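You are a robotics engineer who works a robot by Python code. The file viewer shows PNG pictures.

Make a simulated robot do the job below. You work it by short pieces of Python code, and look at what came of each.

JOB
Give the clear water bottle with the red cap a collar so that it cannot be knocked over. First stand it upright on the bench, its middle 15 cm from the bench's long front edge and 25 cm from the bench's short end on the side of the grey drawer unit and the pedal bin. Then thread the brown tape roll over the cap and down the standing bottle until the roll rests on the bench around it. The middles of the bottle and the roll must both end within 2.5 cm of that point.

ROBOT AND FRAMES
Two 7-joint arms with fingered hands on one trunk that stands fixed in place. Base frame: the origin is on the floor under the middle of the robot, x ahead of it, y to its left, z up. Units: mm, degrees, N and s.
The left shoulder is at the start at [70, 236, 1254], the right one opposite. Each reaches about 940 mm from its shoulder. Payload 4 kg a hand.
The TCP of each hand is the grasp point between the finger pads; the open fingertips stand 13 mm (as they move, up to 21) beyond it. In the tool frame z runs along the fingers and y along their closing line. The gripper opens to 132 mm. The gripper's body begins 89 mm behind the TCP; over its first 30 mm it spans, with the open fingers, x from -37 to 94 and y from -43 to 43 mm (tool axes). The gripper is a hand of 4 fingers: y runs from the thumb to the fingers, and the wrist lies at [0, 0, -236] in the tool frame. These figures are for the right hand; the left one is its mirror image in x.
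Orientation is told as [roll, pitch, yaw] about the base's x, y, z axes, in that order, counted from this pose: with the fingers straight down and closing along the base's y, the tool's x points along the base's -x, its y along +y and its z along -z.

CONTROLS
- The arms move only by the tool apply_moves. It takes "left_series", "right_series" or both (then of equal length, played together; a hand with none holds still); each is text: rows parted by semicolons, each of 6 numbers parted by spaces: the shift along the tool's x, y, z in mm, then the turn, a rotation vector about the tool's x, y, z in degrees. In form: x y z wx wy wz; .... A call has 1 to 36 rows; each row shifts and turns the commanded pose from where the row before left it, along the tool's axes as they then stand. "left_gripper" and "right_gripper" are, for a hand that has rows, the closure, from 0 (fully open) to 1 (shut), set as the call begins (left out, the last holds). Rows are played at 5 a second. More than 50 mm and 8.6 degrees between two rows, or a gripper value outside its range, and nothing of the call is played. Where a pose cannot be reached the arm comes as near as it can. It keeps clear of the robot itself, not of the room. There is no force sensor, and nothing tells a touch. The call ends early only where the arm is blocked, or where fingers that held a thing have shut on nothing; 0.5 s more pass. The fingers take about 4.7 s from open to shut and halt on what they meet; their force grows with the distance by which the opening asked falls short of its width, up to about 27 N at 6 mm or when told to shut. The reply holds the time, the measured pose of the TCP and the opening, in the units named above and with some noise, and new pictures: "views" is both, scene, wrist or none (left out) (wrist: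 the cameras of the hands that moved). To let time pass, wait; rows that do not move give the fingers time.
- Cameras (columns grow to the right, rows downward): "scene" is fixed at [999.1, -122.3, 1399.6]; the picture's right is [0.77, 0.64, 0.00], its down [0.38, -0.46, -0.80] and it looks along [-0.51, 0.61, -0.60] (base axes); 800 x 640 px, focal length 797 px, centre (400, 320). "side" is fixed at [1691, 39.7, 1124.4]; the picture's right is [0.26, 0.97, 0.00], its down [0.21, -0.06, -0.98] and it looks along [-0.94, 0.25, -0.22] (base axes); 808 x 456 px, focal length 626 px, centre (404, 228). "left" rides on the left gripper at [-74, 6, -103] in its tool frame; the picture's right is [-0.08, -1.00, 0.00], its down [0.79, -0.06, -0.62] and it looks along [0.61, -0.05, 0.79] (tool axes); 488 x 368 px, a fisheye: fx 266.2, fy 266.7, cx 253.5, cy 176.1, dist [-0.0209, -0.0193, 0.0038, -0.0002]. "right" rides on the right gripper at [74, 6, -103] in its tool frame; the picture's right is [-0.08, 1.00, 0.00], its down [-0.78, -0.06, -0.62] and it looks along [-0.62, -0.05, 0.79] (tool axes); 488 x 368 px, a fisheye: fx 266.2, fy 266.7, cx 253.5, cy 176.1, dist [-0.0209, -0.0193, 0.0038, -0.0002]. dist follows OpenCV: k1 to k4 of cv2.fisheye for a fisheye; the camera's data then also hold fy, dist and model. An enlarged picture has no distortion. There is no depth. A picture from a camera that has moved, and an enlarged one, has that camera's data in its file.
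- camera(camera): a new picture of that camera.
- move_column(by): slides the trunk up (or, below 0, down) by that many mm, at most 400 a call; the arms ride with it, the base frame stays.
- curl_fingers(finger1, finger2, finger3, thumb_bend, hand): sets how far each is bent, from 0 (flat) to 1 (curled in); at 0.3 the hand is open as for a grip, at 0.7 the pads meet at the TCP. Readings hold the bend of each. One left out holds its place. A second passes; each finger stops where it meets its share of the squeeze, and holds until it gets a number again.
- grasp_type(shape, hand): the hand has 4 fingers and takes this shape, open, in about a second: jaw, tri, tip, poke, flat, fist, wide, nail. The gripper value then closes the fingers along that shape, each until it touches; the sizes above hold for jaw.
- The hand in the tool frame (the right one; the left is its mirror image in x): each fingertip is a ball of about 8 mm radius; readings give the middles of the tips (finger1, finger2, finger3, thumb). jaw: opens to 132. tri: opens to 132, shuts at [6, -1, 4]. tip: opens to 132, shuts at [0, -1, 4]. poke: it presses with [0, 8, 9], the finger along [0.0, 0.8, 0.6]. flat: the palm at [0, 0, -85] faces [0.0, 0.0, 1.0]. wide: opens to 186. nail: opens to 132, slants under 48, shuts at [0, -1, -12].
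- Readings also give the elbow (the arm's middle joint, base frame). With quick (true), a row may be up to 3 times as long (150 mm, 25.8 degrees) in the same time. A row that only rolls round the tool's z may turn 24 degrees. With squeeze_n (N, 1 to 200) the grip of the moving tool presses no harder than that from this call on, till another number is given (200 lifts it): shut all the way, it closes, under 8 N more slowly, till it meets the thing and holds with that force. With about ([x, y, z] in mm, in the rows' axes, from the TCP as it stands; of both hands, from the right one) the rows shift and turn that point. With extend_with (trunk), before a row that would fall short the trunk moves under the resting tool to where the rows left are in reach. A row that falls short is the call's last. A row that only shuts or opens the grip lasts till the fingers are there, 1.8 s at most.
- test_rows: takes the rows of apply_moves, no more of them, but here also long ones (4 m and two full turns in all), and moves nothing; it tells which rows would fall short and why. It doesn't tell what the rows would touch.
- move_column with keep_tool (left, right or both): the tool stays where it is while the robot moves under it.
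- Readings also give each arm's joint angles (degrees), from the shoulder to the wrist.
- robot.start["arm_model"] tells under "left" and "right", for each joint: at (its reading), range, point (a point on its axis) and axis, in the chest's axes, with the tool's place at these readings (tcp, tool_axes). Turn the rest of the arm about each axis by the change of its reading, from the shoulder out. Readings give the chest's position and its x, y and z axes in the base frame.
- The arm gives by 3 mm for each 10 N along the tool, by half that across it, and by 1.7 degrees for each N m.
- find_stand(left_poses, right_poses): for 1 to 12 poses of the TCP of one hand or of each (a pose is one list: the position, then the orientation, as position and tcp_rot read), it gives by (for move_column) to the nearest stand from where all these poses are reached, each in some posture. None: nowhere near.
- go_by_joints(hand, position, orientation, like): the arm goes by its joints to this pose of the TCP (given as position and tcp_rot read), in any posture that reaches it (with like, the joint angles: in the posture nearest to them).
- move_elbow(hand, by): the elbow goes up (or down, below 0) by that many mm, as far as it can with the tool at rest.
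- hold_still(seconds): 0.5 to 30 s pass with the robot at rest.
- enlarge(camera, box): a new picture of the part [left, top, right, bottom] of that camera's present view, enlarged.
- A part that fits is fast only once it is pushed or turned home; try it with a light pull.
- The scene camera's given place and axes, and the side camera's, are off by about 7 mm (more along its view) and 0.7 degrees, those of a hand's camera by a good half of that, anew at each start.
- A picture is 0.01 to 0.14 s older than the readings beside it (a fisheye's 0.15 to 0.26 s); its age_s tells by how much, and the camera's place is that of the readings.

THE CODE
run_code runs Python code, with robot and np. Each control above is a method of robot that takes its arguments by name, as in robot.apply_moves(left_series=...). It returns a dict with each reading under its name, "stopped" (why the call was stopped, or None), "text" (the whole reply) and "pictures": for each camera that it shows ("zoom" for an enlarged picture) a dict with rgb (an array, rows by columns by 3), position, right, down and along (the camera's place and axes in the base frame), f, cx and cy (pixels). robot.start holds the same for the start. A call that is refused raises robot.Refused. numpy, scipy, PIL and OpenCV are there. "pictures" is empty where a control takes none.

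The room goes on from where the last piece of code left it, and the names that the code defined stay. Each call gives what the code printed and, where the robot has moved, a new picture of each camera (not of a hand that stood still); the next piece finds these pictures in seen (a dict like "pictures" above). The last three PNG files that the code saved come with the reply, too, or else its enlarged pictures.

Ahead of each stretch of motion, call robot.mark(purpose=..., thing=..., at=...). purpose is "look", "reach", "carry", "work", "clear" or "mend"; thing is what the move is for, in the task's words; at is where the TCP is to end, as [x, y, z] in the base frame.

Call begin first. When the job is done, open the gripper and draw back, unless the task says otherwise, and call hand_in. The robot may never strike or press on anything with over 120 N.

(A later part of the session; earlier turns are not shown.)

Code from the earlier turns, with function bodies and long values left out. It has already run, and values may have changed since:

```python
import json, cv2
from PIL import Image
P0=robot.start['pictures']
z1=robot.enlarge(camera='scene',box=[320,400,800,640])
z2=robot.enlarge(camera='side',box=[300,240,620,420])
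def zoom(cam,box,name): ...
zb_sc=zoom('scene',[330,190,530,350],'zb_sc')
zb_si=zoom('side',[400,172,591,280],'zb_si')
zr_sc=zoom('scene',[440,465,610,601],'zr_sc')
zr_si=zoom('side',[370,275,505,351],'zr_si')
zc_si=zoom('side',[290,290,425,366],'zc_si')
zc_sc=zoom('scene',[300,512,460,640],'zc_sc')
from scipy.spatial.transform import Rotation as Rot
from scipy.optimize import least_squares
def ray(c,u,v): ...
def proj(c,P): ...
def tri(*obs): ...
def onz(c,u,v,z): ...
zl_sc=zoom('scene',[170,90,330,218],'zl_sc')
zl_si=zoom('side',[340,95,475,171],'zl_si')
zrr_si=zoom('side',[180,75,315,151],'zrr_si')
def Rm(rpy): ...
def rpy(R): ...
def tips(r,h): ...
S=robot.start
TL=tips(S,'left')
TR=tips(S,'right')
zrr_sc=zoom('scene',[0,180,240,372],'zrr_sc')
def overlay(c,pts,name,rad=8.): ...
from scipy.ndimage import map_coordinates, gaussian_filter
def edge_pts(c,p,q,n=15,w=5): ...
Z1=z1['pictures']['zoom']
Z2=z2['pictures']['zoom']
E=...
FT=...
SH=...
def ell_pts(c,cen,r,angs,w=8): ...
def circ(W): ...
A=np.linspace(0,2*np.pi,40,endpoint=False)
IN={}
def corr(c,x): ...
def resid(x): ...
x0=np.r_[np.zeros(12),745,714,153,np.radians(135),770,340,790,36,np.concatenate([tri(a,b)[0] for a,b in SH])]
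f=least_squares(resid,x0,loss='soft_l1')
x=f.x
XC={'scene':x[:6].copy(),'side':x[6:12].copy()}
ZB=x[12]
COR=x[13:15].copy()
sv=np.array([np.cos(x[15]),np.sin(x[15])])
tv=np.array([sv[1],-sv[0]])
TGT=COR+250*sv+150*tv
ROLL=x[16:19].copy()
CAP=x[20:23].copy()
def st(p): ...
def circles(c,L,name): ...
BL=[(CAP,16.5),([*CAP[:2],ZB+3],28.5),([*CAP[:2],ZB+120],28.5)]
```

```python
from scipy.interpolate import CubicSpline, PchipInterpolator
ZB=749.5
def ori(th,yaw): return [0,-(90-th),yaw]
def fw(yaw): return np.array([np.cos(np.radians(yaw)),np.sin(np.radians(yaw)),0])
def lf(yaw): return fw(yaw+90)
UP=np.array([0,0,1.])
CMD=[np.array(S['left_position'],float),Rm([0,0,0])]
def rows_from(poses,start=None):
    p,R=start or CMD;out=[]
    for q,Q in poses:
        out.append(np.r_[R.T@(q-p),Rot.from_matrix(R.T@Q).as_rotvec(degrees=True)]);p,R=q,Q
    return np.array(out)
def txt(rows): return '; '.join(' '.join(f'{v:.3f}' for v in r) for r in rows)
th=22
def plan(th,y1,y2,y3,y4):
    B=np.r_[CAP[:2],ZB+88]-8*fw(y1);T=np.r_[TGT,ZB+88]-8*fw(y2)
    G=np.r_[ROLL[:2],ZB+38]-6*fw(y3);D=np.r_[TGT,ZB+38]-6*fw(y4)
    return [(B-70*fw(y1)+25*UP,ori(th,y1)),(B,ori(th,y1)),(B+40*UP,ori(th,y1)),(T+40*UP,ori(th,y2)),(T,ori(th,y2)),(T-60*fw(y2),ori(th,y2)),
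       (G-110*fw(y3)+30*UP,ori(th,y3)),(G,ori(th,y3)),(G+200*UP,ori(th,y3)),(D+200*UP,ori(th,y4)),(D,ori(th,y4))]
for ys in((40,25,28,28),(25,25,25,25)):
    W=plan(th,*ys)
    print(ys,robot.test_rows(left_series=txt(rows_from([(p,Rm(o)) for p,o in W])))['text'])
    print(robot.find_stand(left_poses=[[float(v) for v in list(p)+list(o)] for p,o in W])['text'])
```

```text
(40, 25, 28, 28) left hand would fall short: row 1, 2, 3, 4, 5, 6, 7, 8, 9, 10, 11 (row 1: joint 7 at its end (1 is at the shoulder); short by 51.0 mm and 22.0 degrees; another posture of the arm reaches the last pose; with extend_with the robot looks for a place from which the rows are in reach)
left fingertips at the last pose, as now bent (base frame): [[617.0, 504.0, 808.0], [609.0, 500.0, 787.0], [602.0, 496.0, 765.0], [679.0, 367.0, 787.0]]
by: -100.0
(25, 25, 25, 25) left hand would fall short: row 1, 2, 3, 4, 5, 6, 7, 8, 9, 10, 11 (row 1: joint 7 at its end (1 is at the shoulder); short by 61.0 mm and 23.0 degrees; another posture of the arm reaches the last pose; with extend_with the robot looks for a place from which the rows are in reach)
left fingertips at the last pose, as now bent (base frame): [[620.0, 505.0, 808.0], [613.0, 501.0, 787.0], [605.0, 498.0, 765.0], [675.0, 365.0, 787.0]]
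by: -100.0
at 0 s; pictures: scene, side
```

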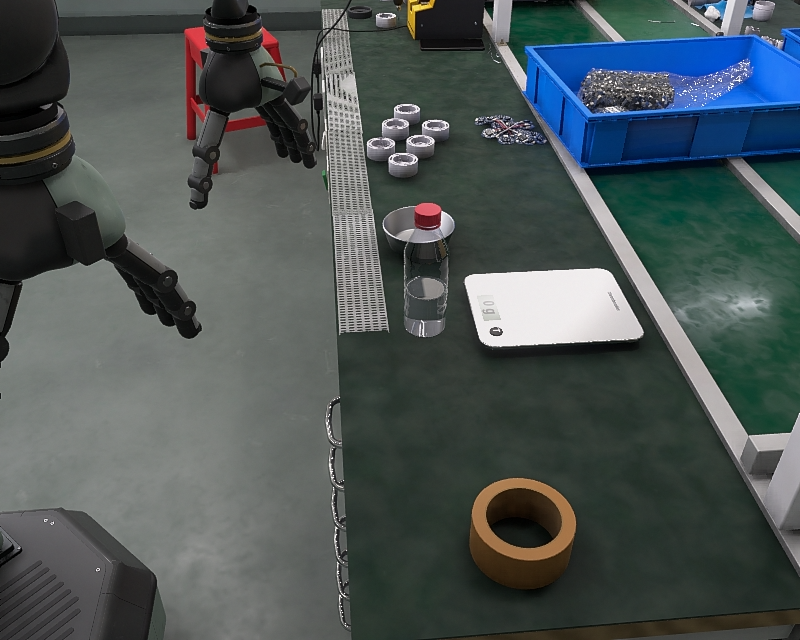

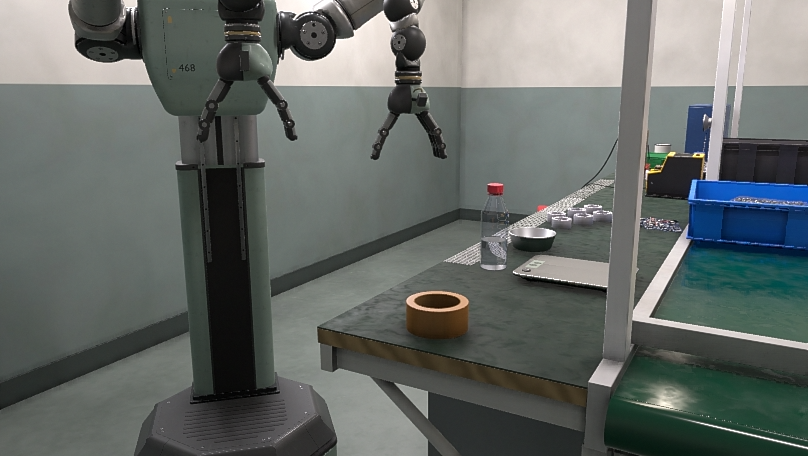

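```python
AM=S['arm_model']
CH=np.array(S['chest position']);CA=np.array(S['chest axes'])
def rod(a,t):
    K=np.array([[0,-a[2],a[1]],[a[2],0,-a[0]],[-a[1],a[0],0]]);return np.eye(3)+np.sin(t)*K+(1-np.cos(t))*K@K
def fk(q,h='left',dz=0):
    m=AM[h];R=np.eye(3);t=np.zeros(3);pts=[]
    for i in range(7):
        p=np.array(m['point'][i]);a=np.array(m['axis'][i]);a=a/np.linalg.norm(a)
        pts.append(R@p+t);Q=rod(a,np.radians(q[i]-m['at'][i]))
        t=R@(p-Q@p)+t;R=R@Q
    W=lambda v:CH+[0,0,dz]+CA.T@v
    return W(R@np.array(m['tcp'])+t),CA.T@R@np.array(m['tool_axes']).T,np.array([W(p) for p in pts])
print(fk(AM['left']['at']))
def ik(p,R,q0,h='left',dz=0,w=0.02,qref=None):
    lo,hi=np.array(AM[h]['range']).T
    qr=np.array(q0 if qref is None else qref,float)
    def f(q):
        P,Q,_=fk(q,h,dz);return np.r_[P-p,5*Rot.from_matrix(Q@R.T).as_rotvec(degrees=True),w*(q-qr)]
    s=least_squares(f,np.clip(q0,lo+1.1,hi-1.1),bounds=(lo+1,hi-1),max_nfev=60)
    return s.x,np.linalg.norm(s.fun[:6])
rng=np.random.default_rng(0)
lo,hi=np.array(AM['left']['range']).T
W=plan(22,30,25,25,25)
np.set_printoptions(precision=0,suppress=True,linewidth=160)
for idx in(0,7,9,10):
    p,o=W[idx];sol=[]
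    for k in range(25):
        q,e=ik(p,Rm(o),rng.uniform(lo,hi),w=0.005)
        if e<1: sol.append(q)
    print('pose',idx,p)
    for q in sorted(sol,key=lambda q:q[6]): print('  ',q,'elbow',fk(q)[2][3])
```

```text
(array([325.04, 413.6 , 988.31]), array([[-1., -0.,  0.],
       [-0.,  1.,  0.],
       [-0.,  0., -1.]]), array([[  70.64,  163.03, 1253.98],
       [  70.61,  236.23, 1253.94],
       [  70.85,  322.94, 1311.86],
       [ 102.26,  528.82, 1441.26],
       [ 310.29,  400.42, 1300.69],
       [ 324.65,  413.37, 1224.62],
       [ 324.69,  413.36, 1169.62]]))
pose 0 [410. 524. 862.]
   [  72.   -3.  127.  121.   83. -103. -105.] elbow [ 395.  241. 1126.]
   [ 82.   3. 137. 123.  59. -99. -96.] elbow [ 410.  278. 1184.]
   [ 84.   5. 139. 123.  54. -98. -94.] elbow [ 411.  285. 1193.]
   [ 90.  10. 146. 124.  34. -96. -85.] elbow [ 410.  312. 1226.]
   [ 90.  10. 146. 124.  34. -96. -85.] elbow [ 410.  312. 1226.]
   [-32.  -3.  35. 125.  -9. -27. 107.] elbow [-91. 234. 945.]
   [-37.   5.  29. 125.   0. -27. 112.] elbow [-114.  279.  961.]
   [-47.  29.  13. 125.  25. -29. 124.] elbow [-127.  411. 1025.]
   [168.  99. 118. 121.  76. -43. 147.] elbow [  67.  575. 1169.]
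   [  1.  82. -76. 121.  78. -44. 147.] elbow [  79.  575. 1173.]
   [  38.   81. -118.  121.   83.  -46.  149.] elbow [ 109.  575. 1181.]
   [  38.   81. -118.  121.   83.  -46.  149.] elbow [ 109.  575. 1181.]
pose 7 [769. 337. 788.]
   [  56.   33. -101.   65.   19.  -55. -171.] elbow [ 323.  402. 1079.]
   [  73.   28. -127.   66.   -4.  -58. -133.] elbow [ 368.  379. 1141.]
   [  81.   18. -146.   64.  -21.  -54. -101.] elbow [ 398.  328. 1176.]
   [  81.   18. -146.   64.  -21.  -54. -101.] elbow [ 398.  328. 1176.]
   [ 76. -21. 146.  63. -32. -23. -23.] elbow [ 385.  127. 1149.]
   [ 76. -21. 146.  63. -32. -23. -23.] elbow [ 385.  127. 1149.]
   [ 75. -22. 144.  63. -31. -22. -22.] elbow [ 383.  123. 1147.]
   [ 75. -22. 144.  63. -31. -22. -22.] elbow [ 383.  123. 1147.]
   [ 25. -19.  30.  65.  13.  -9.  63.] elbow [239. 141. 964.]
   [ 24. -16.  24.  65.  16. -10.  68.] elbow [234. 153. 957.]
   [ 21.   2.  -9.  63.  29. -19.  98.] elbow [225. 244. 941.]
   [ 28.  20. -44.  62.  35. -35. 131.] elbow [248. 337. 971.]
   [ 31.  24. -52.  62.  35. -38. 139.] elbow [257. 353. 983.]
   [ 35.  27. -62.  62.  34. -42. 147.] elbow [268. 369. 999.]
   [ 38.  29. -68.  63.  32. -45. 154.] elbow [ 277.  379. 1011.]
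   [ 47.  32. -85.  64.  27. -51. 171.] elbow [ 300.  396. 1045.]
pose 9 [641. 433. 988.]
   [  92.   71. -121.  116.   -1.  -66. -159.] elbow [ 207.  557. 1242.]
   [  97.   70. -126.  116.   -2.  -66. -156.] elbow [ 213.  555. 1252.]
   [ 103.   68. -134.  116.   -4.  -66. -151.] elbow [ 221.  551. 1266.]
   [-54. 146.   9. 116. -23. -62. -94.] elbow [ 324.  427. 1400.]
   [ 17. -22.  30. 116.  14. -50.  54.] elbow [190. 121. 947.]
   [ 17. -22.  30. 116.  14. -50.  54.] elbow [190. 121. 947.]
   [ 17. -22.  30. 116.  14. -50.  54.] elbow [190. 121. 947.]
   [ 15. -20.  28. 116.  15. -50.  56.] elbow [185. 132. 941.]
   [ 10. -10.  19. 116.  18. -51.  66.] elbow [160. 187. 920.]
   [  8.  -4.  15. 116.  20. -52.  73.] elbow [148. 222. 914.]
   [  6.   4.  10. 116.  22. -54.  80.] elbow [136. 265. 912.]
   [  6.   4.   9. 116.  22. -54.  81.] elbow [136. 266. 913.]
   [  3.  19.   0. 116.  24. -56.  96.] elbow [121. 348. 927.]
   [  3.  22.  -2. 116.  25. -57. 100.] elbow [119. 366. 934.]
   [  3.  26.  -4. 116.  25. -58. 105.] elbow [117. 389. 944.]
   [  3.  27.  -5. 116.  25. -58. 105.] elbow [117. 392. 945.]
   [  4.  40. -13. 116.  25. -60. 120.] elbow [119. 453. 985.]
   [ 24.  67. -46. 116.  15. -65. 162.] elbow [ 154.  547. 1119.]
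   [ 32.  70. -55. 116.  13. -65. 168.] elbow [ 162.  554. 1141.]
   [ 34.  70. -58. 116.  12. -65. 170.] elbow [ 163.  555. 1146.]
pose 10 [641. 433. 788.]
   [  64.   52. -125.   88.   37.  -59. -171.] elbow [ 271.  496. 1135.]
   [  64.   52. -125.   88.   37.  -59. -171.] elbow [ 271.  496. 1135.]
   [  64.   52. -125.   88.   37.  -59. -171.] elbow [ 271.  496. 1135.]
   [  64.   52. -125.   88.   37.  -59. -171.] elbow [ 271.  496. 1135.]
   [  69.   51. -133.   89.   35.  -61. -164.] elbow [ 286.  490. 1149.]
   [  76.   47. -142.   89.   30.  -64. -154.] elbow [ 306.  479. 1169.]
   [  78.   46. -146.   90.   27.  -65. -149.] elbow [ 315.  473. 1177.]
   [  78.   46. -146.   90.   27.  -65. -149.] elbow [ 315.  473. 1177.]
   [  78.   46. -146.   90.   27.  -65. -149.] elbow [ 315.  473. 1177.]
   [ 76. -20. 146.  88. -41. -45.  -6.] elbow [ 388.  136. 1149.]
   [ 76. -20. 146.  88. -41. -45.  -6.] elbow [ 388.  136. 1149.]
   [ 74. -22. 142.  88. -40. -43.  -2.] elbow [ 380.  124. 1138.]
   [ 74. -22. 142.  88. -40. -43.  -2.] elbow [ 380.  124. 1138.]
   [ 12. -22.  44.  91.  -7. -21.  64.] elbow [160. 126. 935.]
   [  9. -19.  39.  91.  -4. -21.  68.] elbow [147. 141. 927.]
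   [  2.  -6.  21.  91.   7. -21.  83.] elbow [109. 209. 908.]
   [ -2.  14.  -3.  90.  22. -25. 105.] elbow [ 90. 320. 916.]
   [  8.  41. -40.  88.  37. -37. 136.] elbow [132. 450. 985.]
   [ 16.  48. -55.  88.  40. -42. 147.] elbow [ 158.  476. 1016.]
   [ 38.  54. -88.  88.  42. -51. 165.] elbow [ 211.  500. 1074.]
at 0 s; pictures: none, as the robot has not moved
```

```python
W=plan(22,40,25,28,28)
for i,(p,o) in enumerate(W):
    print(i,p,robot.find_stand(left_poses=[[float(v) for v in list(p)+list(o)]])['text'])
q0=np.array(AM['left']['at'])
def simj(q1,dz=0,verbose=False):
    p0=fk(q0,dz=dz)[0];p1=fk(q1,dz=dz)[0];dev=0;zmin=1e9;db=1e9;L=0;pp=p0
    for a in np.linspace(0,1,41):
        P,Q,pts=fk(q0+(q1-q0)*a,dz=dz);u=(p1-p0)/np.linalg.norm(p1-p0);s=np.clip((P-p0)@u,0,np.linalg.norm(p1-p0))
        dev=max(dev,np.linalg.norm(P-p0-s*u));zmin=min(zmin,P[2]);L+=np.linalg.norm(P-pp);pp=P
        T=P+np.array([[23,74,5],[-23,74,5],[0,-76,4],[-90,6,-100]])@Q.T
        db=min(db,np.min(np.hypot(np.hypot(T[:,0]-CAP[0],T[:,1]-CAP[1]),np.maximum(0,T[:,2]-930))))
        if verbose and round(a*40)%4==0: print('   ',round(a,2),P,'z',np.round(Q[:,2]*100),'low',T[:,2].min().round(),'elbow',pts[3])
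    return np.array([dev,zmin,db,L])
for y1 in(25,40,55):
  for back,up in((100,40),):
    p=np.r_[CAP[:2],ZB+88]-back*fw(y1)+up*UP
    for like in([-30,0,30,125,0,-27,110],[-40,20,15,125,15,-29,120],[-45,40,0,122,35,-33,128],[-40,60,-20,121,55,-38,138]):
        q,e=ik(p,Rm(ori(22,y1)),np.array(like,float));print(y1,q,round(e,1),simj(q))
```

```text
0 [417. 513. 862.] by: 0.0
1 [471. 558. 838.] by: 0.0
2 [471. 558. 878.] by: 0.0
3 [639. 432. 878.] by: 0.0
4 [639. 432. 838.] by: 0.0
5 [585. 407. 838.] by: 0.0
6 [672. 285. 818.] by: 0.0
7 [770. 337. 788.] by: -200.0
8 [770. 337. 988.] by: 0.0
9 [641. 433. 988.] by: 0.0
10 [641. 433. 788.] by: 0.0
25 [-42.   5.  35. 128. -11. -23. 118.] 0.0 [263. 877.  38. 699.]
25 [-52.  22.  23. 128.  10. -23. 126.] 0.0 [255. 877.  45. 660.]
25 [-60.  43.  13. 128.  32. -25. 134.] 0.0 [246. 877.  48. 620.]
25 [-57.  83. -20. 125.  72. -35. 148.] 0.0 [214. 877.  47. 514.]
40 [-31. -11.  25. 131.  13. -31.  92.] 0.0 [310. 877.  49. 835.]
40 [-37.   8.  11. 130.  32. -33. 100.] 0.0 [295. 877.  50. 771.]
40 [-39.  29.  -2. 129.  52. -36. 107.] 0.0 [280. 877.  51. 714.]
40 [-35.  49. -19. 128.  71. -42. 113.] 0.0 [264. 877.  47. 659.]
55 [-17. -22.  16. 126.  39. -24.  68.] 0.0 [360. 877.  63. 996.]
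55 [-20.  -8.   5. 126.  53. -27.  74.] 0.0 [347. 877.  59. 939.]
55 [-20.   9.  -7. 124.  71. -32.  79.] 0.0 [334. 877.  57. 884.]
55 [-18.  20. -17. 123.  83. -36.  82.] 0.0 [326. 877.  57. 853.]
at 0 s; pictures: scene, side
```

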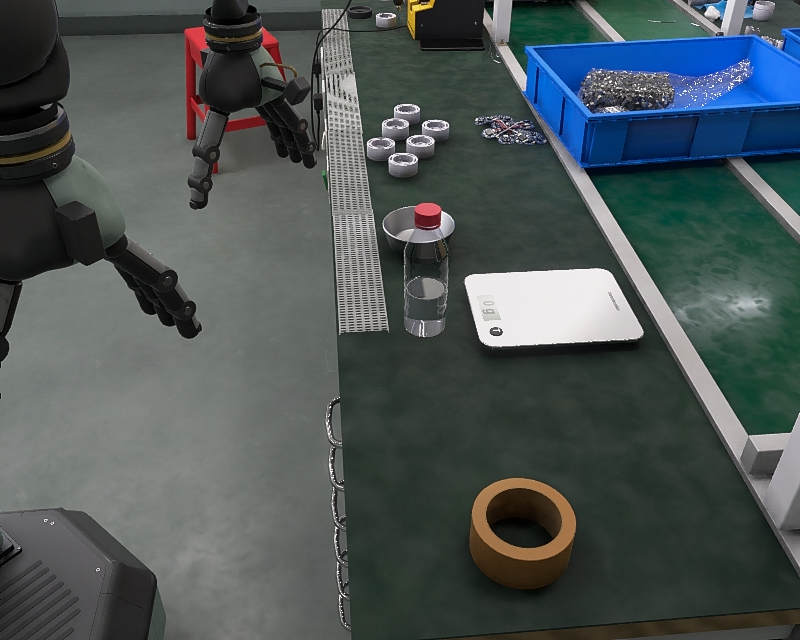

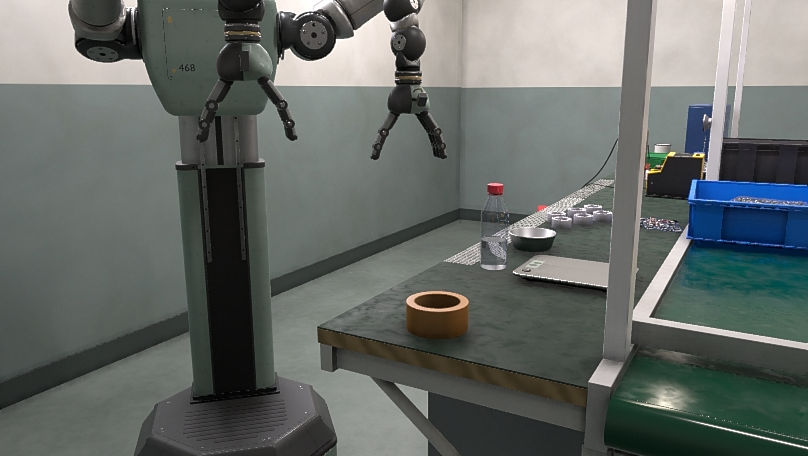

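```python
def planN(th,yb,y3,y4):
    B=np.r_[CAP[:2],930];T=np.r_[TGT,930];o=[0,0,yb]
    G=np.r_[ROLL[:2],ZB+38]-6*fw(y3);D=np.r_[TGT,ZB+38]-6*fw(y4)
    return [(B+45*UP,o),(B,o),(B+40*UP,o),(T+40*UP,o),(T,o),(T+50*UP,o),
       (G-20*fw(y3)+120*UP,ori(th+10,y3)),(G,ori(th,y3)),(G+200*UP,ori(th,y3)),(D+200*UP,ori(th,y4)),(D+100*UP,ori(th,y4)),(D,ori(th,y4)),(D-90*fw(y4)+40*UP,ori(th,y4))]
for a in((22,0,12,0),(22,-20,12,-15),(25,0,20,20),(25,-30,10,-30)):
    W=planN(*a)
    print(a,robot.test_rows(left_series=txt(rows_from([(p,Rm(o)) for p,o in W])))['text'])
for y in(10,20,28):
    for th_ in(22,26):
        G=np.r_[ROLL[:2],ZB+38]-6*fw(y)
        print(y,th_,robot.find_stand(left_poses=[[float(v) for v in list(G)+ori(th_,y)]])['text'])
p=np.r_[CAP[:2],ZB+88]-100*fw(25)+40*UP
q,e=ik(p,Rm(ori(22,25)),np.array([-45,40,0,122,35,-33,128.]));print(q);simj(q,verbose=True)
```

```text
(22, 0, 12, 0) left hand would fall short: row 5, 7, 8, 9, 11, 12, 13 (row 5: joint 1, 2 at its end (1 is at the shoulder); short by 20.0 mm and 0.0 degrees; another posture of the arm reaches the last pose; with extend_with the robot looks for a place from which the rows are in reach)
left fingertips at the last pose, as now bent (base frame): [[562.0, 509.0, 848.0], [554.0, 509.0, 827.0], [545.0, 509.0, 805.0], [553.0, 359.0, 827.0]]
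(22, -20, 12, -15) left hand would fall short: row 5, 7, 8, 9, 11, 12, 13 (row 5: joint 1, 2, 7 at its end (1 is at the shoulder); short by 20.0 mm and 0.0 degrees; another posture of the arm reaches the last pose; with extend_with the robot looks for a place from which the rows are in reach)
left fingertips at the last pose, as now bent (base frame): [[584.0, 528.0, 848.0], [576.0, 530.0, 827.0], [568.0, 532.0, 805.0], [537.0, 385.0, 827.0]]
(25, 0, 20, 20) left hand would fall short: row 5, 7, 8, 9, 11, 12, 13 (row 5: joint 1, 2 at its end (1 is at the shoulder); short by 20.0 mm and 0.0 degrees; another posture of the arm reaches the last pose; with extend_with the robot looks for a place from which the rows are in reach)
left fingertips at the last pose, as now bent (base frame): [[543.0, 476.0, 847.0], [534.0, 473.0, 827.0], [525.0, 470.0, 806.0], [584.0, 332.0, 827.0]]
(25, -30, 10, -30) left hand would fall short: row 4, 5, 6, 7, 8, 9, 11, 12, 13 (row 4: joint 2, 7 at its end (1 is at the shoulder); short by 31.0 mm and 0.0 degrees; another posture of the arm reaches the last pose; with extend_with the robot looks for a place from which the rows are in reach)
left fingertips at the last pose, as now bent (base frame): [[611.0, 540.0, 847.0], [603.0, 545.0, 826.0], [595.0, 550.0, 806.0], [527.0, 415.0, 827.0]]
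10 22 by: -100.0
10 26 by: -100.0
20 22 by: -100.0
20 26 by: -100.0
28 22 by: -200.0
28 26 by: -200.0
[-60.  43.  13. 128.  32. -25. 134.]
    0.0 [325. 414. 988.] z [   0.    0. -100.] low 983.0 elbow [ 102.  529. 1441.]
    0.1 [358. 350. 955.] z [ 10. -20. -97.] low 934.0 elbow [ 117.  552. 1395.]
    0.2 [387. 291. 938.] z [ 20. -39. -90.] low 901.0 elbow [ 123.  569. 1346.]
    0.3 [415. 246. 935.] z [ 32. -53. -79.] low 893.0 elbow [ 117.  579. 1297.]
    0.4 [444. 221. 940.] z [ 46. -61. -65.] low 914.0 elbow [ 102.  584. 1248.]
    0.5 [472. 221. 946.] z [ 61. -60. -52.] low 915.0 elbow [  78.  581. 1204.]
    0.6 [493. 247. 948.] z [ 75. -51. -41.] low 888.0 elbow [  45.  573. 1166.]
    0.7 [502. 296. 942.] z [ 87. -35. -34.] low 869.0 elbow [   5.  558. 1136.]
    0.8 [491. 363. 925.] z [ 94. -13. -32.] low 863.0 elbow [ -39.  537. 1115.]
    0.9 [454. 441. 902.] z [ 93.  13. -34.] low 867.0 elbow [ -85.  510. 1104.]
    1.0 [387. 520. 877.] z [ 84.  39. -37.] low 854.0 elbow [-130.  479. 1104.]
at 0 s; pictures: scene, side
```

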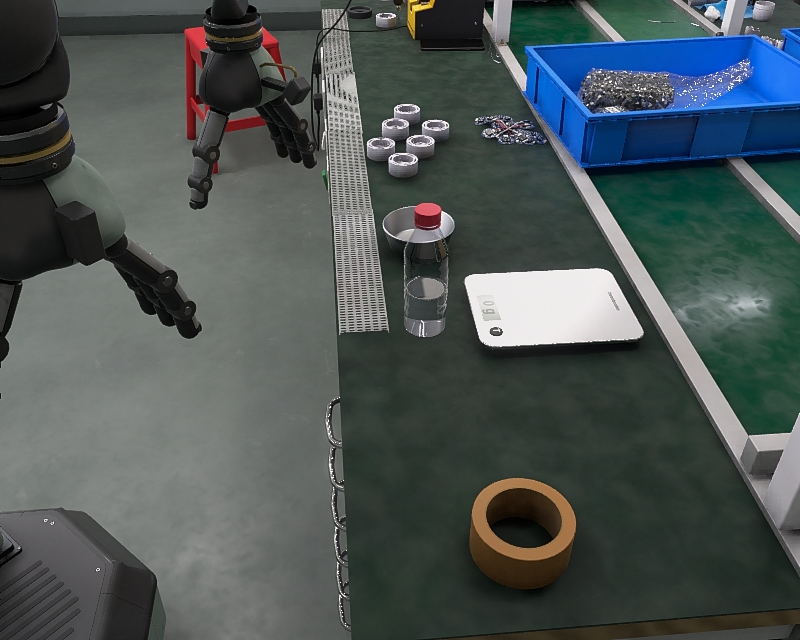

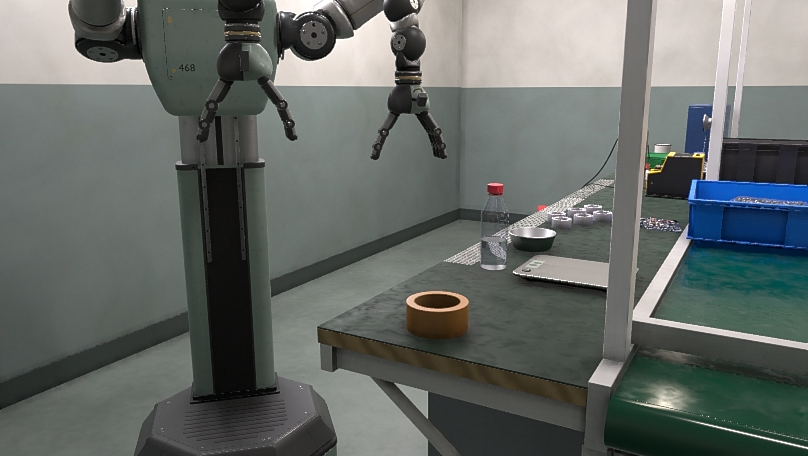

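```python
for ys in((30,25,25,25),(40,25,28,28),(25,20,20,20)):
    W=plan(22,*ys)
    p0=CMD[0];p1=W[0][0]
    pre=[(p0+(p1-p0)*.2,[0,0,-120]),(p0+(p1-p0)*.4,[0,0,-240])]
    P=[(p,Rm(o)) for p,o in pre]+[(p,Rm(o)) for p,o in W]
    print(ys,robot.test_rows(left_series=txt(rows_from(P)))['text'])
for y1 in(10,20,30):
  for p in([400,480,890],[410,450,900],[390,500,880]):
    for like in([-45,35,0,122,35,-33,128],[-40,55,-20,121,55,-38,138]):
        q,e=ik(np.array(p,float),Rm(ori(25,y1)),np.array(like,float));print(y1,p,q,round(e,1),simj(q))
```

```text
(30, 25, 25, 25) left hand would fall short: row 1, 2, 3, 4, 5, 6, 7, 8, 9, 10, 11, 12, 13 (row 1: joint 2, 7 at its end (1 is at the shoulder); short by 24.0 mm and 77.0 degrees; another posture of the arm reaches the last pose; with extend_with the robot looks for a place from which the rows are in reach)
left fingertips at the last pose, as now bent (base frame): [[620.0, 505.0, 808.0], [612.0, 501.0, 787.0], [605.0, 498.0, 765.0], [675.0, 365.0, 787.0]]
(40, 25, 28, 28) left hand would fall short: row 1, 2, 3, 4, 5, 6, 7, 8, 9, 10, 11, 12, 13 (row 1: joint 2, 7 at its end (1 is at the shoulder); short by 24.0 mm and 77.0 degrees; another posture of the arm reaches the last pose; with extend_with the robot looks for a place from which the rows are in reach)
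left fingertips at the last pose, as now bent (base frame): [[617.0, 504.0, 808.0], [609.0, 500.0, 786.0], [602.0, 496.0, 765.0], [679.0, 367.0, 787.0]]
(25, 20, 20, 20) left hand would fall short: row 1, 2, 3, 4, 5, 6, 7, 8, 9, 10, 11, 13 (row 1: joint 2, 7 at its end (1 is at the shoulder); short by 24.0 mm and 78.0 degrees; another posture of the arm reaches the last pose; with extend_with the robot looks for a place from which the rows are in reach)
left fingertips at the last pose, as now bent (base frame): [[627.0, 507.0, 808.0], [619.0, 504.0, 786.0], [610.0, 501.0, 765.0], [669.0, 363.0, 787.0]]
10 [400, 480, 890] [-65.  42.  25. 130.  10. -18. 140.] 0.0 [239. 890.  61. 555.]
10 [400, 480, 890] [-44.  99. -41. 127.  71. -28. 157.] 0.0 [167. 890.  59. 385.]
10 [410, 450, 900] [-65.  47.  19. 134.  18. -24. 138.] 0.0 [239. 900.  75. 536.]
10 [410, 450, 900] [-45.  96. -36. 132.  70. -31. 150.] 0.0 [172. 900.  73. 394.]
10 [390, 500, 880] [-65.  40.  28. 127.   7. -14. 140.] 0.0 [235. 880.  54. 569.]
10 [390, 500, 880] [-45.  99. -43. 124.  72. -26. 161.] 0.0 [166. 880.  55. 389.]
20 [400, 480, 890] [-60.  44.  14. 133.  26. -30. 134.] 0.0 [247. 890.  65. 579.]
20 [400, 480, 890] [-51.  88. -27. 131.  72. -38. 147.] 0.0 [201. 890.  63. 460.]
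20 [410, 450, 900] [-55.  43.   8. 136.  30. -34. 127.] 0.0 [249. 900.  79. 570.]
20 [410, 450, 900] [-56.  71. -10. 135.  58. -38. 134.] 0.0 [227. 900.  79. 515.]
20 [390, 500, 880] [-63.  44.  17. 130.  24. -26. 137.] 0.0 [243. 880.  58. 589.]
20 [390, 500, 880] [-49.  92. -33. 128.  73. -36. 152.] 0.0 [192. 880.  56. 448.]
30 [400, 480, 890] [-49.  36.   5. 134.  38. -38. 120.] 0.0 [263. 890.  67. 633.]
30 [400, 480, 890] [-48.  61. -13. 133.  62. -42. 127.] 0.0 [244. 890.  66. 575.]
30 [410, 450, 900] [-43.  31.  -1. 137.  43. -40. 108.] 0.0 [272. 900.  85. 645.]
30 [410, 450, 900] [-40.  53. -17. 136.  65. -44. 114.] 0.0 [253. 900.  83. 597.]
30 [390, 500, 880] [-53.  38.   8. 132.  35. -35. 126.] 0.0 [255. 880.  61. 632.]
30 [390, 500, 880] [-54.  65.  -9. 131.  61. -40. 135.] 0.0 [237. 880.  59. 569.]
at 0 s; pictures: scene, side
```

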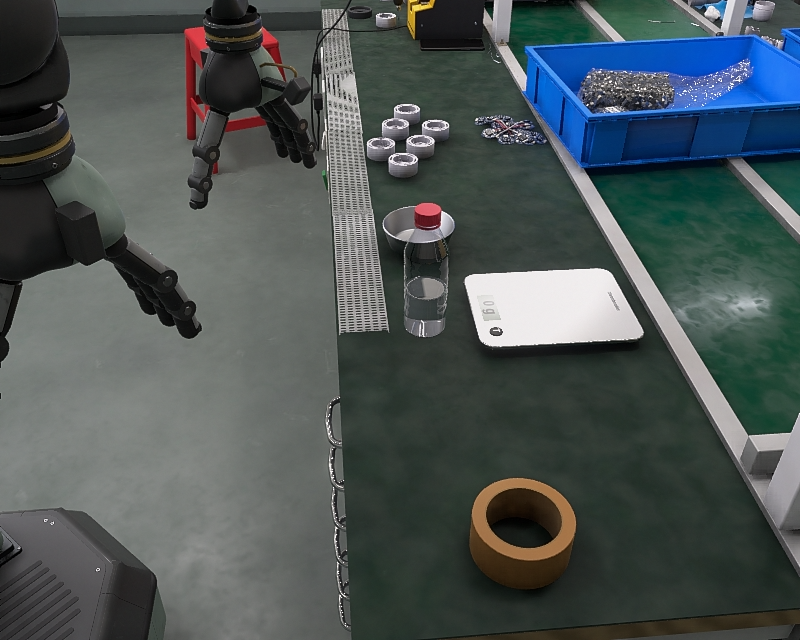

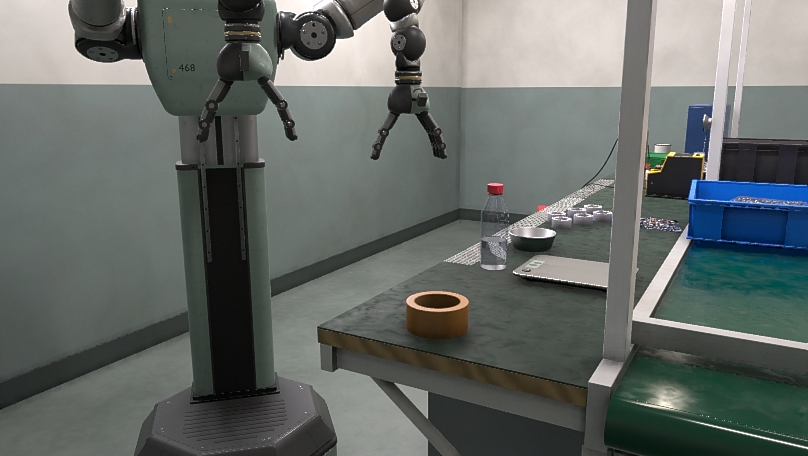

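```python
for ys in((30,25,25,25),(40,25,28,28),(25,20,20,20)):
    W=plan(22,*ys)
    p0=CMD[0];p1=W[0][0]
    pre=[(p0+(p1-p0)*.2,[0,0,130]),(p0+(p1-p0)*.4,[0,0,260])]
    P=[(p,Rm(o)) for p,o in pre]+[(p,Rm(o)) for p,o in W]
    print(ys,robot.test_rows(left_series=txt(rows_from(P)))['text'])
    q,e=ik(W[0][0],Rm(W[0][1]),np.array([-45,40,0,122,35,-33,128.]))
    P=[fk(q0+(q-q0)*a)[:2] for a in np.linspace(0,1,9)[1:-1]]+[(p,Rm(o)) for p,o in W]
    print('  joint-like',robot.test_rows(left_series=txt(rows_from(P)))['text'])
```

```text
(30, 25, 25, 25) every row is in reach
left fingertips at the last pose, as now bent (base frame): [[620.0, 505.0, 808.0], [612.0, 501.0, 787.0], [605.0, 498.0, 765.0], [675.0, 365.0, 787.0]]
  joint-like every row is in reach
left fingertips at the last pose, as now bent (base frame): [[620.0, 505.0, 808.0], [613.0, 501.0, 787.0], [605.0, 498.0, 765.0], [675.0, 365.0, 787.0]]
(40, 25, 28, 28) every row is in reach
left fingertips at the last pose, as now bent (base frame): [[617.0, 504.0, 808.0], [609.0, 500.0, 786.0], [602.0, 496.0, 765.0], [679.0, 367.0, 787.0]]
  joint-like every row is in reach
left fingertips at the last pose, as now bent (base frame): [[617.0, 504.0, 808.0], [609.0, 500.0, 786.0], [602.0, 495.0, 765.0], [679.0, 367.0, 787.0]]
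(25, 20, 20, 20) every row is in reach
left fingertips at the last pose, as now bent (base frame): [[627.0, 507.0, 808.0], [618.0, 504.0, 786.0], [610.0, 501.0, 765.0], [669.0, 363.0, 787.0]]
  joint-like every row is in reach
left fingertips at the last pose, as now bent (base frame): [[626.0, 507.0, 808.0], [618.0, 504.0, 787.0], [610.0, 501.0, 765.0], [669.0, 363.0, 787.0]]
at 0 s; pictures: scene, side
```

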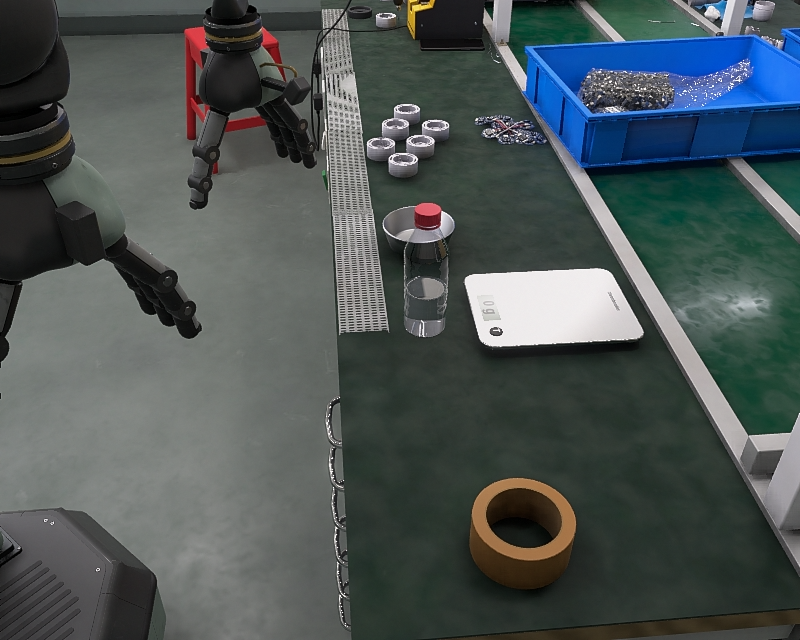

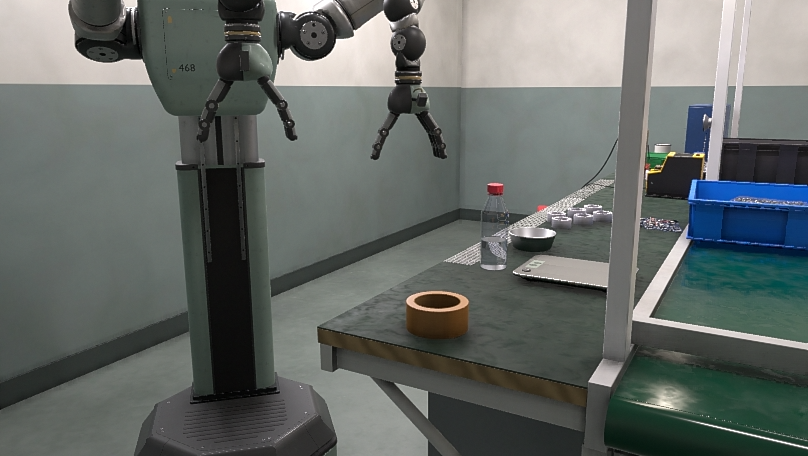

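```python
res=[]
for y1 in(0,12,24):
  for th_ in(22,35,50):
    for back,z in((100,880),(100,930)):
      p=np.r_[CAP[:2],z]-back*fw(25)
      for like in([-45,35,0,122,35,-33,128],[-40,55,-20,121,50,-38,138],[-20,70,-45,121,60,-38,140]):
        q,e=ik(p,Rm(ori(th_,y1)),np.array(like,float),w=0.05)
        s=simj(q);m=np.minimum(q-lo,hi-q).min()
        if e<1 and s[0]<215: print(y1,th_,p,q,'margin',round(m),s)
```

```text
0 22 [387. 520. 880.] [-46. 101. -47. 114.  74. -12. 167.] margin 5 [154. 870.  39. 376.]
0 22 [387. 520. 880.] [-29.  99. -61. 115.  70. -10. 166.] margin 6 [141. 875.  36. 352.]
0 22 [387. 520. 930.] [-39. 111. -58. 121.  79. -13. 169.] margin 3 [145. 897.  44. 351.]
0 22 [387. 520. 930.] [-26. 108. -67. 122.  74. -11. 168.] margin 4 [135. 904.  43. 333.]
0 35 [387. 520. 880.] [-65.  42.  44. 123. -21.  -9. 148.] margin 1 [205. 880.  35. 515.]
0 35 [387. 520. 880.] [-65.  42.  44. 123. -21.  -9. 148.] margin 1 [205. 880.  35. 515.]
0 35 [387. 520. 880.] [ 12. 107. -87. 122.  41. -12. 171.] margin 1 [ 80. 880.  39. 245.]
0 35 [387. 520. 930.] [-65.  40.  54. 128. -32. -10. 154.] margin 1 [201. 930.  44. 512.]
0 35 [387. 520. 930.] [-65.  40.  54. 128. -31. -10. 154.] margin 1 [201. 930.  44. 512.]
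0 35 [387. 520. 930.] [ 37. 116. -99. 128.  26.  -9. 171.] margin 1 [ 52. 930.  52. 182.]
0 50 [387. 520. 880.] [-65.  52.  52. 124. -41. -17. 165.] margin 1 [174. 880.  32. 431.]
0 50 [387. 520. 880.] [-65.  52.  52. 124. -41. -17. 165.] margin 1 [174. 880.  32. 431.]
0 50 [387. 520. 880.] [  91.  119. -120.  125.  -24.  -14.  171.] margin 1 [ 59. 880.  49. 212.]
0 50 [387. 520. 930.] [-58.  50.  60. 128. -57. -16. 171.] margin 1 [161. 930.  40. 410.]
0 50 [387. 520. 930.] [-59.  50.  60. 128. -57. -16. 171.] margin 1 [161. 930.  40. 410.]
12 22 [387. 520. 880.] [-47.  97. -42. 120.  75. -24. 161.] margin 9 [174. 879.  45. 416.]
12 22 [387. 520. 880.] [-29.  95. -58. 121.  73. -23. 160.] margin 11 [158. 880.  41. 386.]
12 22 [387. 520. 930.] [-39. 107. -54. 128.  81. -26. 163.] margin 3 [160. 910.  52. 388.]
12 22 [387. 520. 930.] [-25. 105. -64. 128.  76. -25. 162.] margin 8 [150. 916.  50. 368.]
12 35 [387. 520. 880.] [ 21. 105. -93. 128.  42. -27. 171.] margin 1 [ 84. 880.  40. 250.]
12 35 [387. 520. 930.] [-65.  39.  49. 134. -24. -25. 159.] margin 1 [210. 930.  52. 533.]
12 35 [387. 520. 930.] [-65.  39.  49. 134. -24. -25. 159.] margin 1 [210. 930.  52. 533.]
12 50 [387. 520. 880.] [-49.  43.  47. 128. -53. -32. 171.] margin 1 [170. 880.  31. 424.]
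12 50 [387. 520. 880.] [-49.  43.  47. 128. -53. -32. 171.] margin 1 [170. 880.  31. 424.]
24 22 [387. 520. 880.] [-55.  86. -24. 125.  74. -35. 149.] margin 10 [209. 880.  47. 500.]
24 22 [387. 520. 880.] [-29.  88. -52. 125.  77. -36. 150.] margin 7 [183. 880.  41. 444.]
24 22 [387. 520. 930.] [-26.  97. -58. 133.  82. -38. 151.] margin 2 [175. 930.  58. 431.]
at 0 s; pictures: none, as the robot has not moved
```

```python
from scipy.spatial.transform import Slerp
np.set_printoptions(precision=1,suppress=True,linewidth=160)
def handpts(w=132):
    y=w/2+8;P=[]
    zt=5+8*np.sin(np.pi*(132-w)/132)
    ch=np.array([[30,-100],[30+30*(0.25+0.75*w/132),-48],[y-2+(132-w)*0.14,zt-21],[y,zt]])
    for x_,sg in((23,1),(0,1),(-23,1),(0,-1)):
        for a,b in zip(ch[:-1],ch[1:]):
            for t in np.linspace(0,1,4): c=a+(b-a)*t;P.append([x_,sg*c[0],c[1],11 if c[1]<-5 else 9])
    P+=[[0,0,-128,46],[0,0,-180,40],[0,0,-236,45],[-78,6,-108,20],[45,0,-125,14]]
    return np.array(P)
def clear(poses,cen,r,ztop,w=132):
    H=handpts(w);out=[]
    for p,R in poses:
        T=p+H[:,:3]@R.T
        out.append(np.min(np.hypot(np.maximum(0,np.hypot(T[:,0]-cen[0],T[:,1]-cen[1])-r),np.maximum(0,T[:,2]-ztop))-H[:,3]))
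    return np.array(out)
Y1=30;TH=22
BG=np.r_[CAP[:2],ZB+88]-8*fw(Y1)+1*lf(Y1)
PRE=BG-85*fw(Y1)+30*UP
qe,e=ik(PRE,Rm(ori(TH,Y1)),np.array([-45,60,-15,124,55,-38,136.]));print(qe)
aa=np.linspace(0,1,201);FKs=[fk(q0+(qe-q0)*a) for a in aa]
Rs=Rot.from_matrix([f[1] for f in FKs]);ang=np.r_[0,np.cumsum((Rs[:-1].inv()*Rs[1:]).magnitude())]*180/np.pi;print('turn',ang[-1])
Pj=np.array([f[0] for f in FKs]);sw=Pj-(Pj[0]+np.outer(aa,Pj[-1]-Pj[0]))
st_=[4,7]+[8.4]*int((ang[-1]-11-16)//8.4+1)+[7,5,3,1];st_=np.array(st_)*ang[-1]/np.sum(st_);n=len(st_);print(n,st_.max())
ai=np.interp(np.cumsum(st_),ang,aa);sl=Slerp(aa,Rs)
reach=[]
for i,a in enumerate(ai):
    u=(i+1)/n;b=0.55*u+0.45*u**4
    reach.append((CMD[0]+(PRE-CMD[0])*b+0.15*np.array([np.interp(a,aa,sw[:,k]) for k in range(3)]),sl(min(a,1)).as_matrix()))
for s in np.cumsum([10,12,13,13,12,10,8,5,2])/85: reach.append((PRE+(BG-PRE)*s,Rm(ori(TH,Y1))))
print(clear(reach,CAP,29,931,110));print(clear(reach,[337,725],62,790).min())
rw=rows_from(reach);print(np.linalg.norm(rw[:,:3],axis=1).max(),np.linalg.norm(rw[:,3:],axis=1).max(),len(rw))
W=plan(22,Y1,25,25,25)
print(robot.test_rows(left_series=txt(rw[:36]))['text'])
print(robot.test_rows(left_series=txt(rows_from(reach[2::3]+[(p,Rm(o)) for p,o in W[1:]])))['text'])
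print(reach[35][0],rpy(reach[35][1]))
```

```text
[-51.6  62.9 -10.8 125.3  59.4 -35.3 136.7]
turn 365.34196810594807
47 8.262984739068294
[123.1 125.3 129.3 134.4 140.4 147.1 145.3 141.3 138.8 137.9 138.9 141.6 135.7 126.7 118.2 110.3 103.4  97.8  93.8  91.4  91.   92.2  94.2  96.9 100.4 104.4
 108.6 113.  117.3 121.4 109.8  97.3  85.3  74.   64.1  56.2  51.1  49.8  50.   49.1  46.8  48.8  54.   58.8  61.9  62.7  61.4  54.   45.8  38.   31.9  28.
  25.7  24.4  24.   24. ]
70.36788647320084
13.78593134736231 8.262890128781475 56
every row is in reach
left fingertips at the last pose, as now bent (base frame): [[411.0, 478.0, 992.0], [407.0, 497.0, 981.0], [403.0, 517.0, 969.0], [366.0, 417.0, 861.0]]
every row is in reach
left fingertips at the last pose, as now bent (base frame): [[620.0, 505.0, 808.0], [613.0, 501.0, 786.0], [605.0, 498.0, 765.0], [675.0, 365.0, 787.0]]
[384.3 458.1 921.9] [ 67.8 -29.8 -77.5]
at 0 s; pictures: scene, side
```

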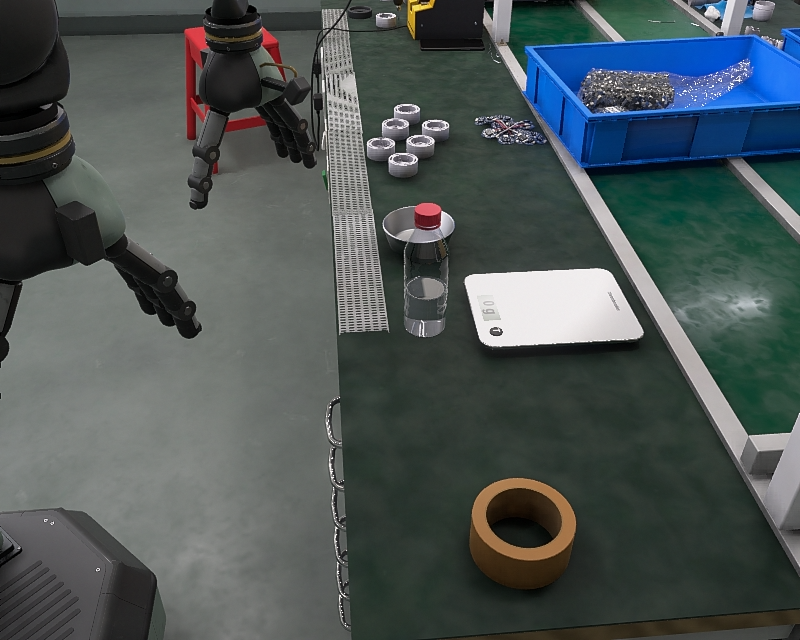

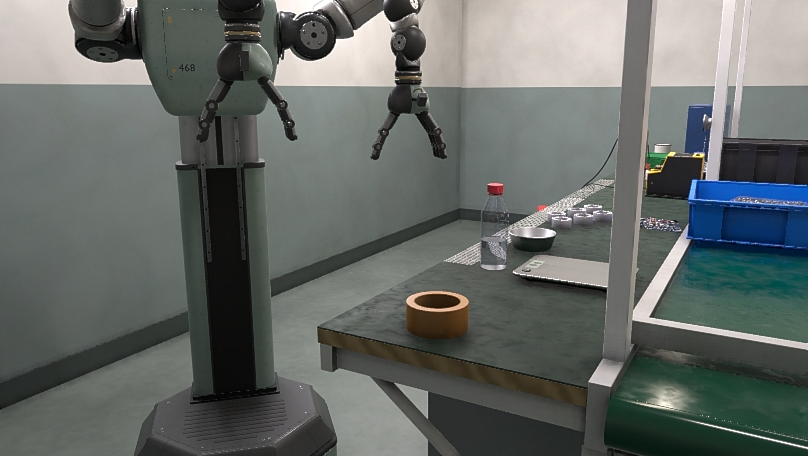

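```python
LOG=[]
def go(poses,grip=None,sq=None,views=None):
    global CMD
    kw=dict(left_series=txt(rows_from(poses)))
    if grip is not None: kw['left_gripper']=grip
    if sq is not None: kw['squeeze_n']=sq
    if views: kw['views']=views
    r=robot.apply_moves(**kw);CMD=[poses[-1][0].copy(),poses[-1][1].copy()];LOG.append(r)
    ep=np.array(r['left_position'])-CMD[0];er=Rot.from_matrix(Rm(r['left_tcp_rot'])@CMD[1].T).as_rotvec(degrees=True)
    print('t',r['time'],'stopped',r['stopped'],'pos',r['left_position'],'err',ep,er,'w',r['left_width'],'\n  q',r['left_joint angles'],'elbow',r['left_elbow'],'chest',r['chest position'],'\n  tips',r['left_fingertips'],r['left_bend'])
    r['ok']=r['stopped'] is None and np.linalg.norm(ep)<6 and np.linalg.norm(er)<3
    if not r['ok']: print(r['text'])
    return r
L=lambda v:[float(round(a,1)) for a in v]
robot.mark(purpose='reach',thing='clear water bottle with the red cap',at=L(BG))
r=go(reach[:34],grip=0.18)
if r['ok']:
    t=robot.test_rows(left_series=txt(rows_from(reach[34:])))['text'];print(t)
    if t.startswith('every row'): r=go(reach[34:])
a=zoom('scene',[280,160,530,360],'a');b=zoom('side',[390,165,602,285],'b')
```

```text
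t 7.9 stopped None pos [382.0, 448.5, 930.5] err [-0.5 -0.6  1.6] [-0.  -0.2  0.1] w 107.0 
  q [58.0, 108.0, -132.5, 130.7, 50.4, -2.9, 77.7] elbow [-12.9, 573.2, 1278.1] chest [3.5, 2.1, 1253.5] 
  tips [[-22.7, 61.8, 4.5], [0.1, 62.4, 5.4], [23.6, 61.8, 5.3], [0.4, -64.3, 3.6]] [0.37, 0.37, 0.37, 0.38]
every row is in reach
left fingertips at the last pose, as now bent (base frame): [[448.0, 620.0, 858.0], [441.0, 615.0, 837.0], [433.0, 611.0, 816.0], [502.0, 505.0, 838.0]]
t 13.0 stopped None pos [469.1, 558.5, 839.2] err [-0.6 -1.1  1.7] [ 0.1  0.3 -0.3] w 107.0 
  q [-0.2, 80.2, -64.6, 110.5, 57.5, -44.2, 161.2] elbow [81.8, 572.2, 1167.3] chest [4.0, 2.1, 1253.8] 
  tips [[-22.7, 61.8, 4.5], [0.1, 62.4, 5.4], [23.6, 61.8, 5.3], [0.4, -64.3, 3.6]] [0.37, 0.37, 0.37, 0.38]
a (640, 800, 3) 2551.2 384.0 512.0
b (456, 808, 3) 2380.4 54.4 239.4
at 13 s; pictures: scene, left, side, a.png, b.png
```

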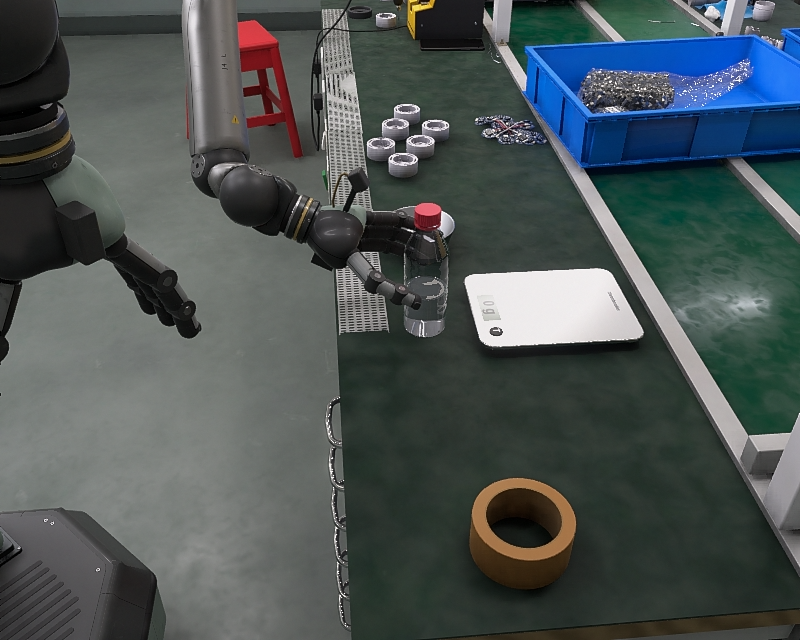

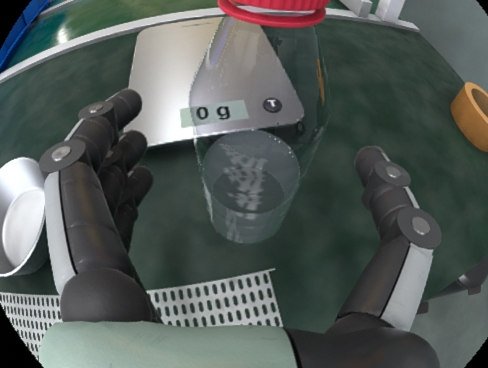

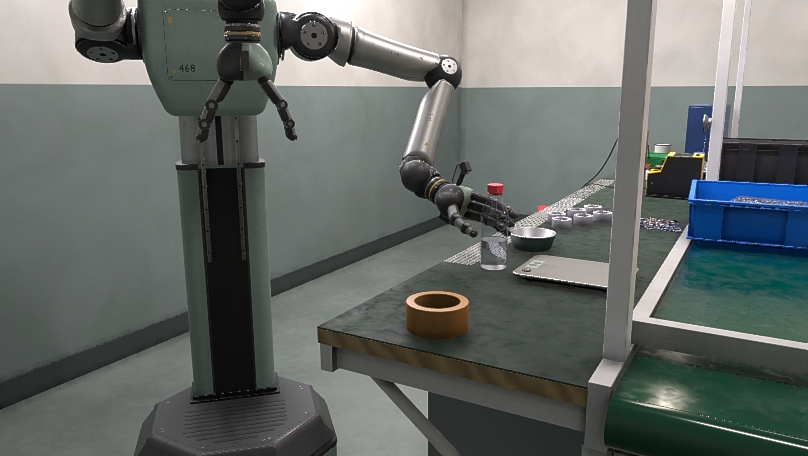

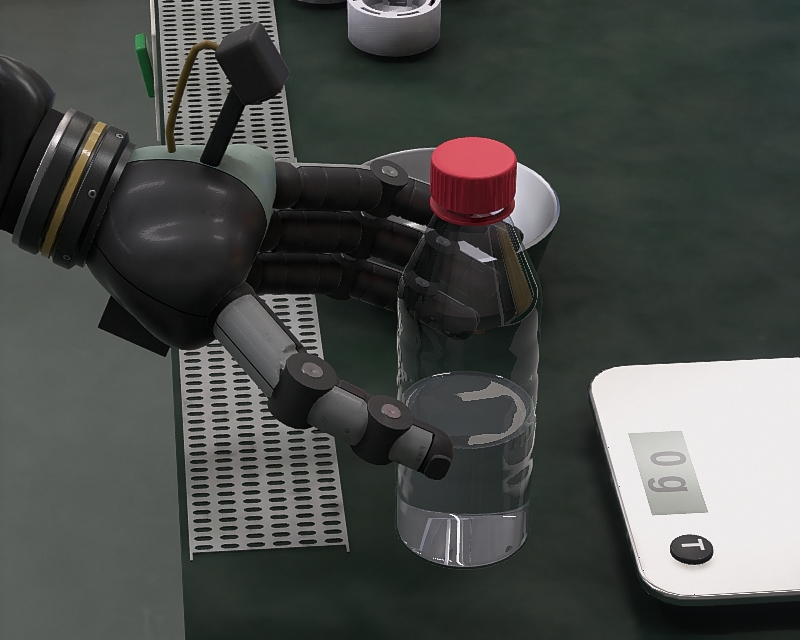

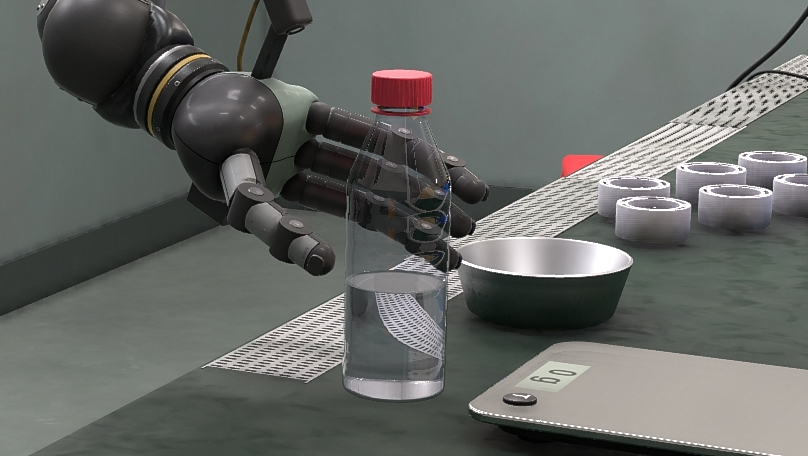

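```python
T1=tips(r,'left');print(T1)
a1,b1=a,b
overlay(corr(a,XC['scene']),T1,'o1');overlay(corr(b,XC['side']),T1,'o2')
def big(c,k=2):
    c=dict(c);c['rgb']=cv2.resize(c['rgb'],None,fx=k,fy=k,interpolation=cv2.INTER_CUBIC)
    for q in('f','fy','cx','cy'):
        if q in c:c[q]=c[q]*k
    return c
H1=seen['left'];c=big(H1)
circles(c,[([*CAP[:2],ZB+2],28.5),([*CAP[:2],ZB+60],27),([*CAP[:2],ZB+159],17),(ROLL,50),([570.7,595.4,768.8],8)]+[(p,2) for p in T1]+[([401.85,473.5,750],1),([448.2,521.2,750],1)],'o3')
print((np.r_[CAP[:2],838]-r['left_position'])@np.c_[fw(Y1),lf(Y1)])
```

```text
[[449.6 618.4 858.8]
 [442.5 615.2 837.3]
 [435.  610.3 815.6]
 [503.7 504.2 837.2]]
o1 500.4 238.0 19.1
o1 480.9 279.0 18.8
o1 458.8 320.7 18.6
o1 428.3 448.8 20.7
o2 469.4 187.5 13.9
o2 457.8 221.8 13.8
o2 443.5 256.1 13.7
o2 316.2 256.0 14.7
[ 9.1 -0.4]
at 13 s; pictures: o1.png, o2.png, o3.png
```

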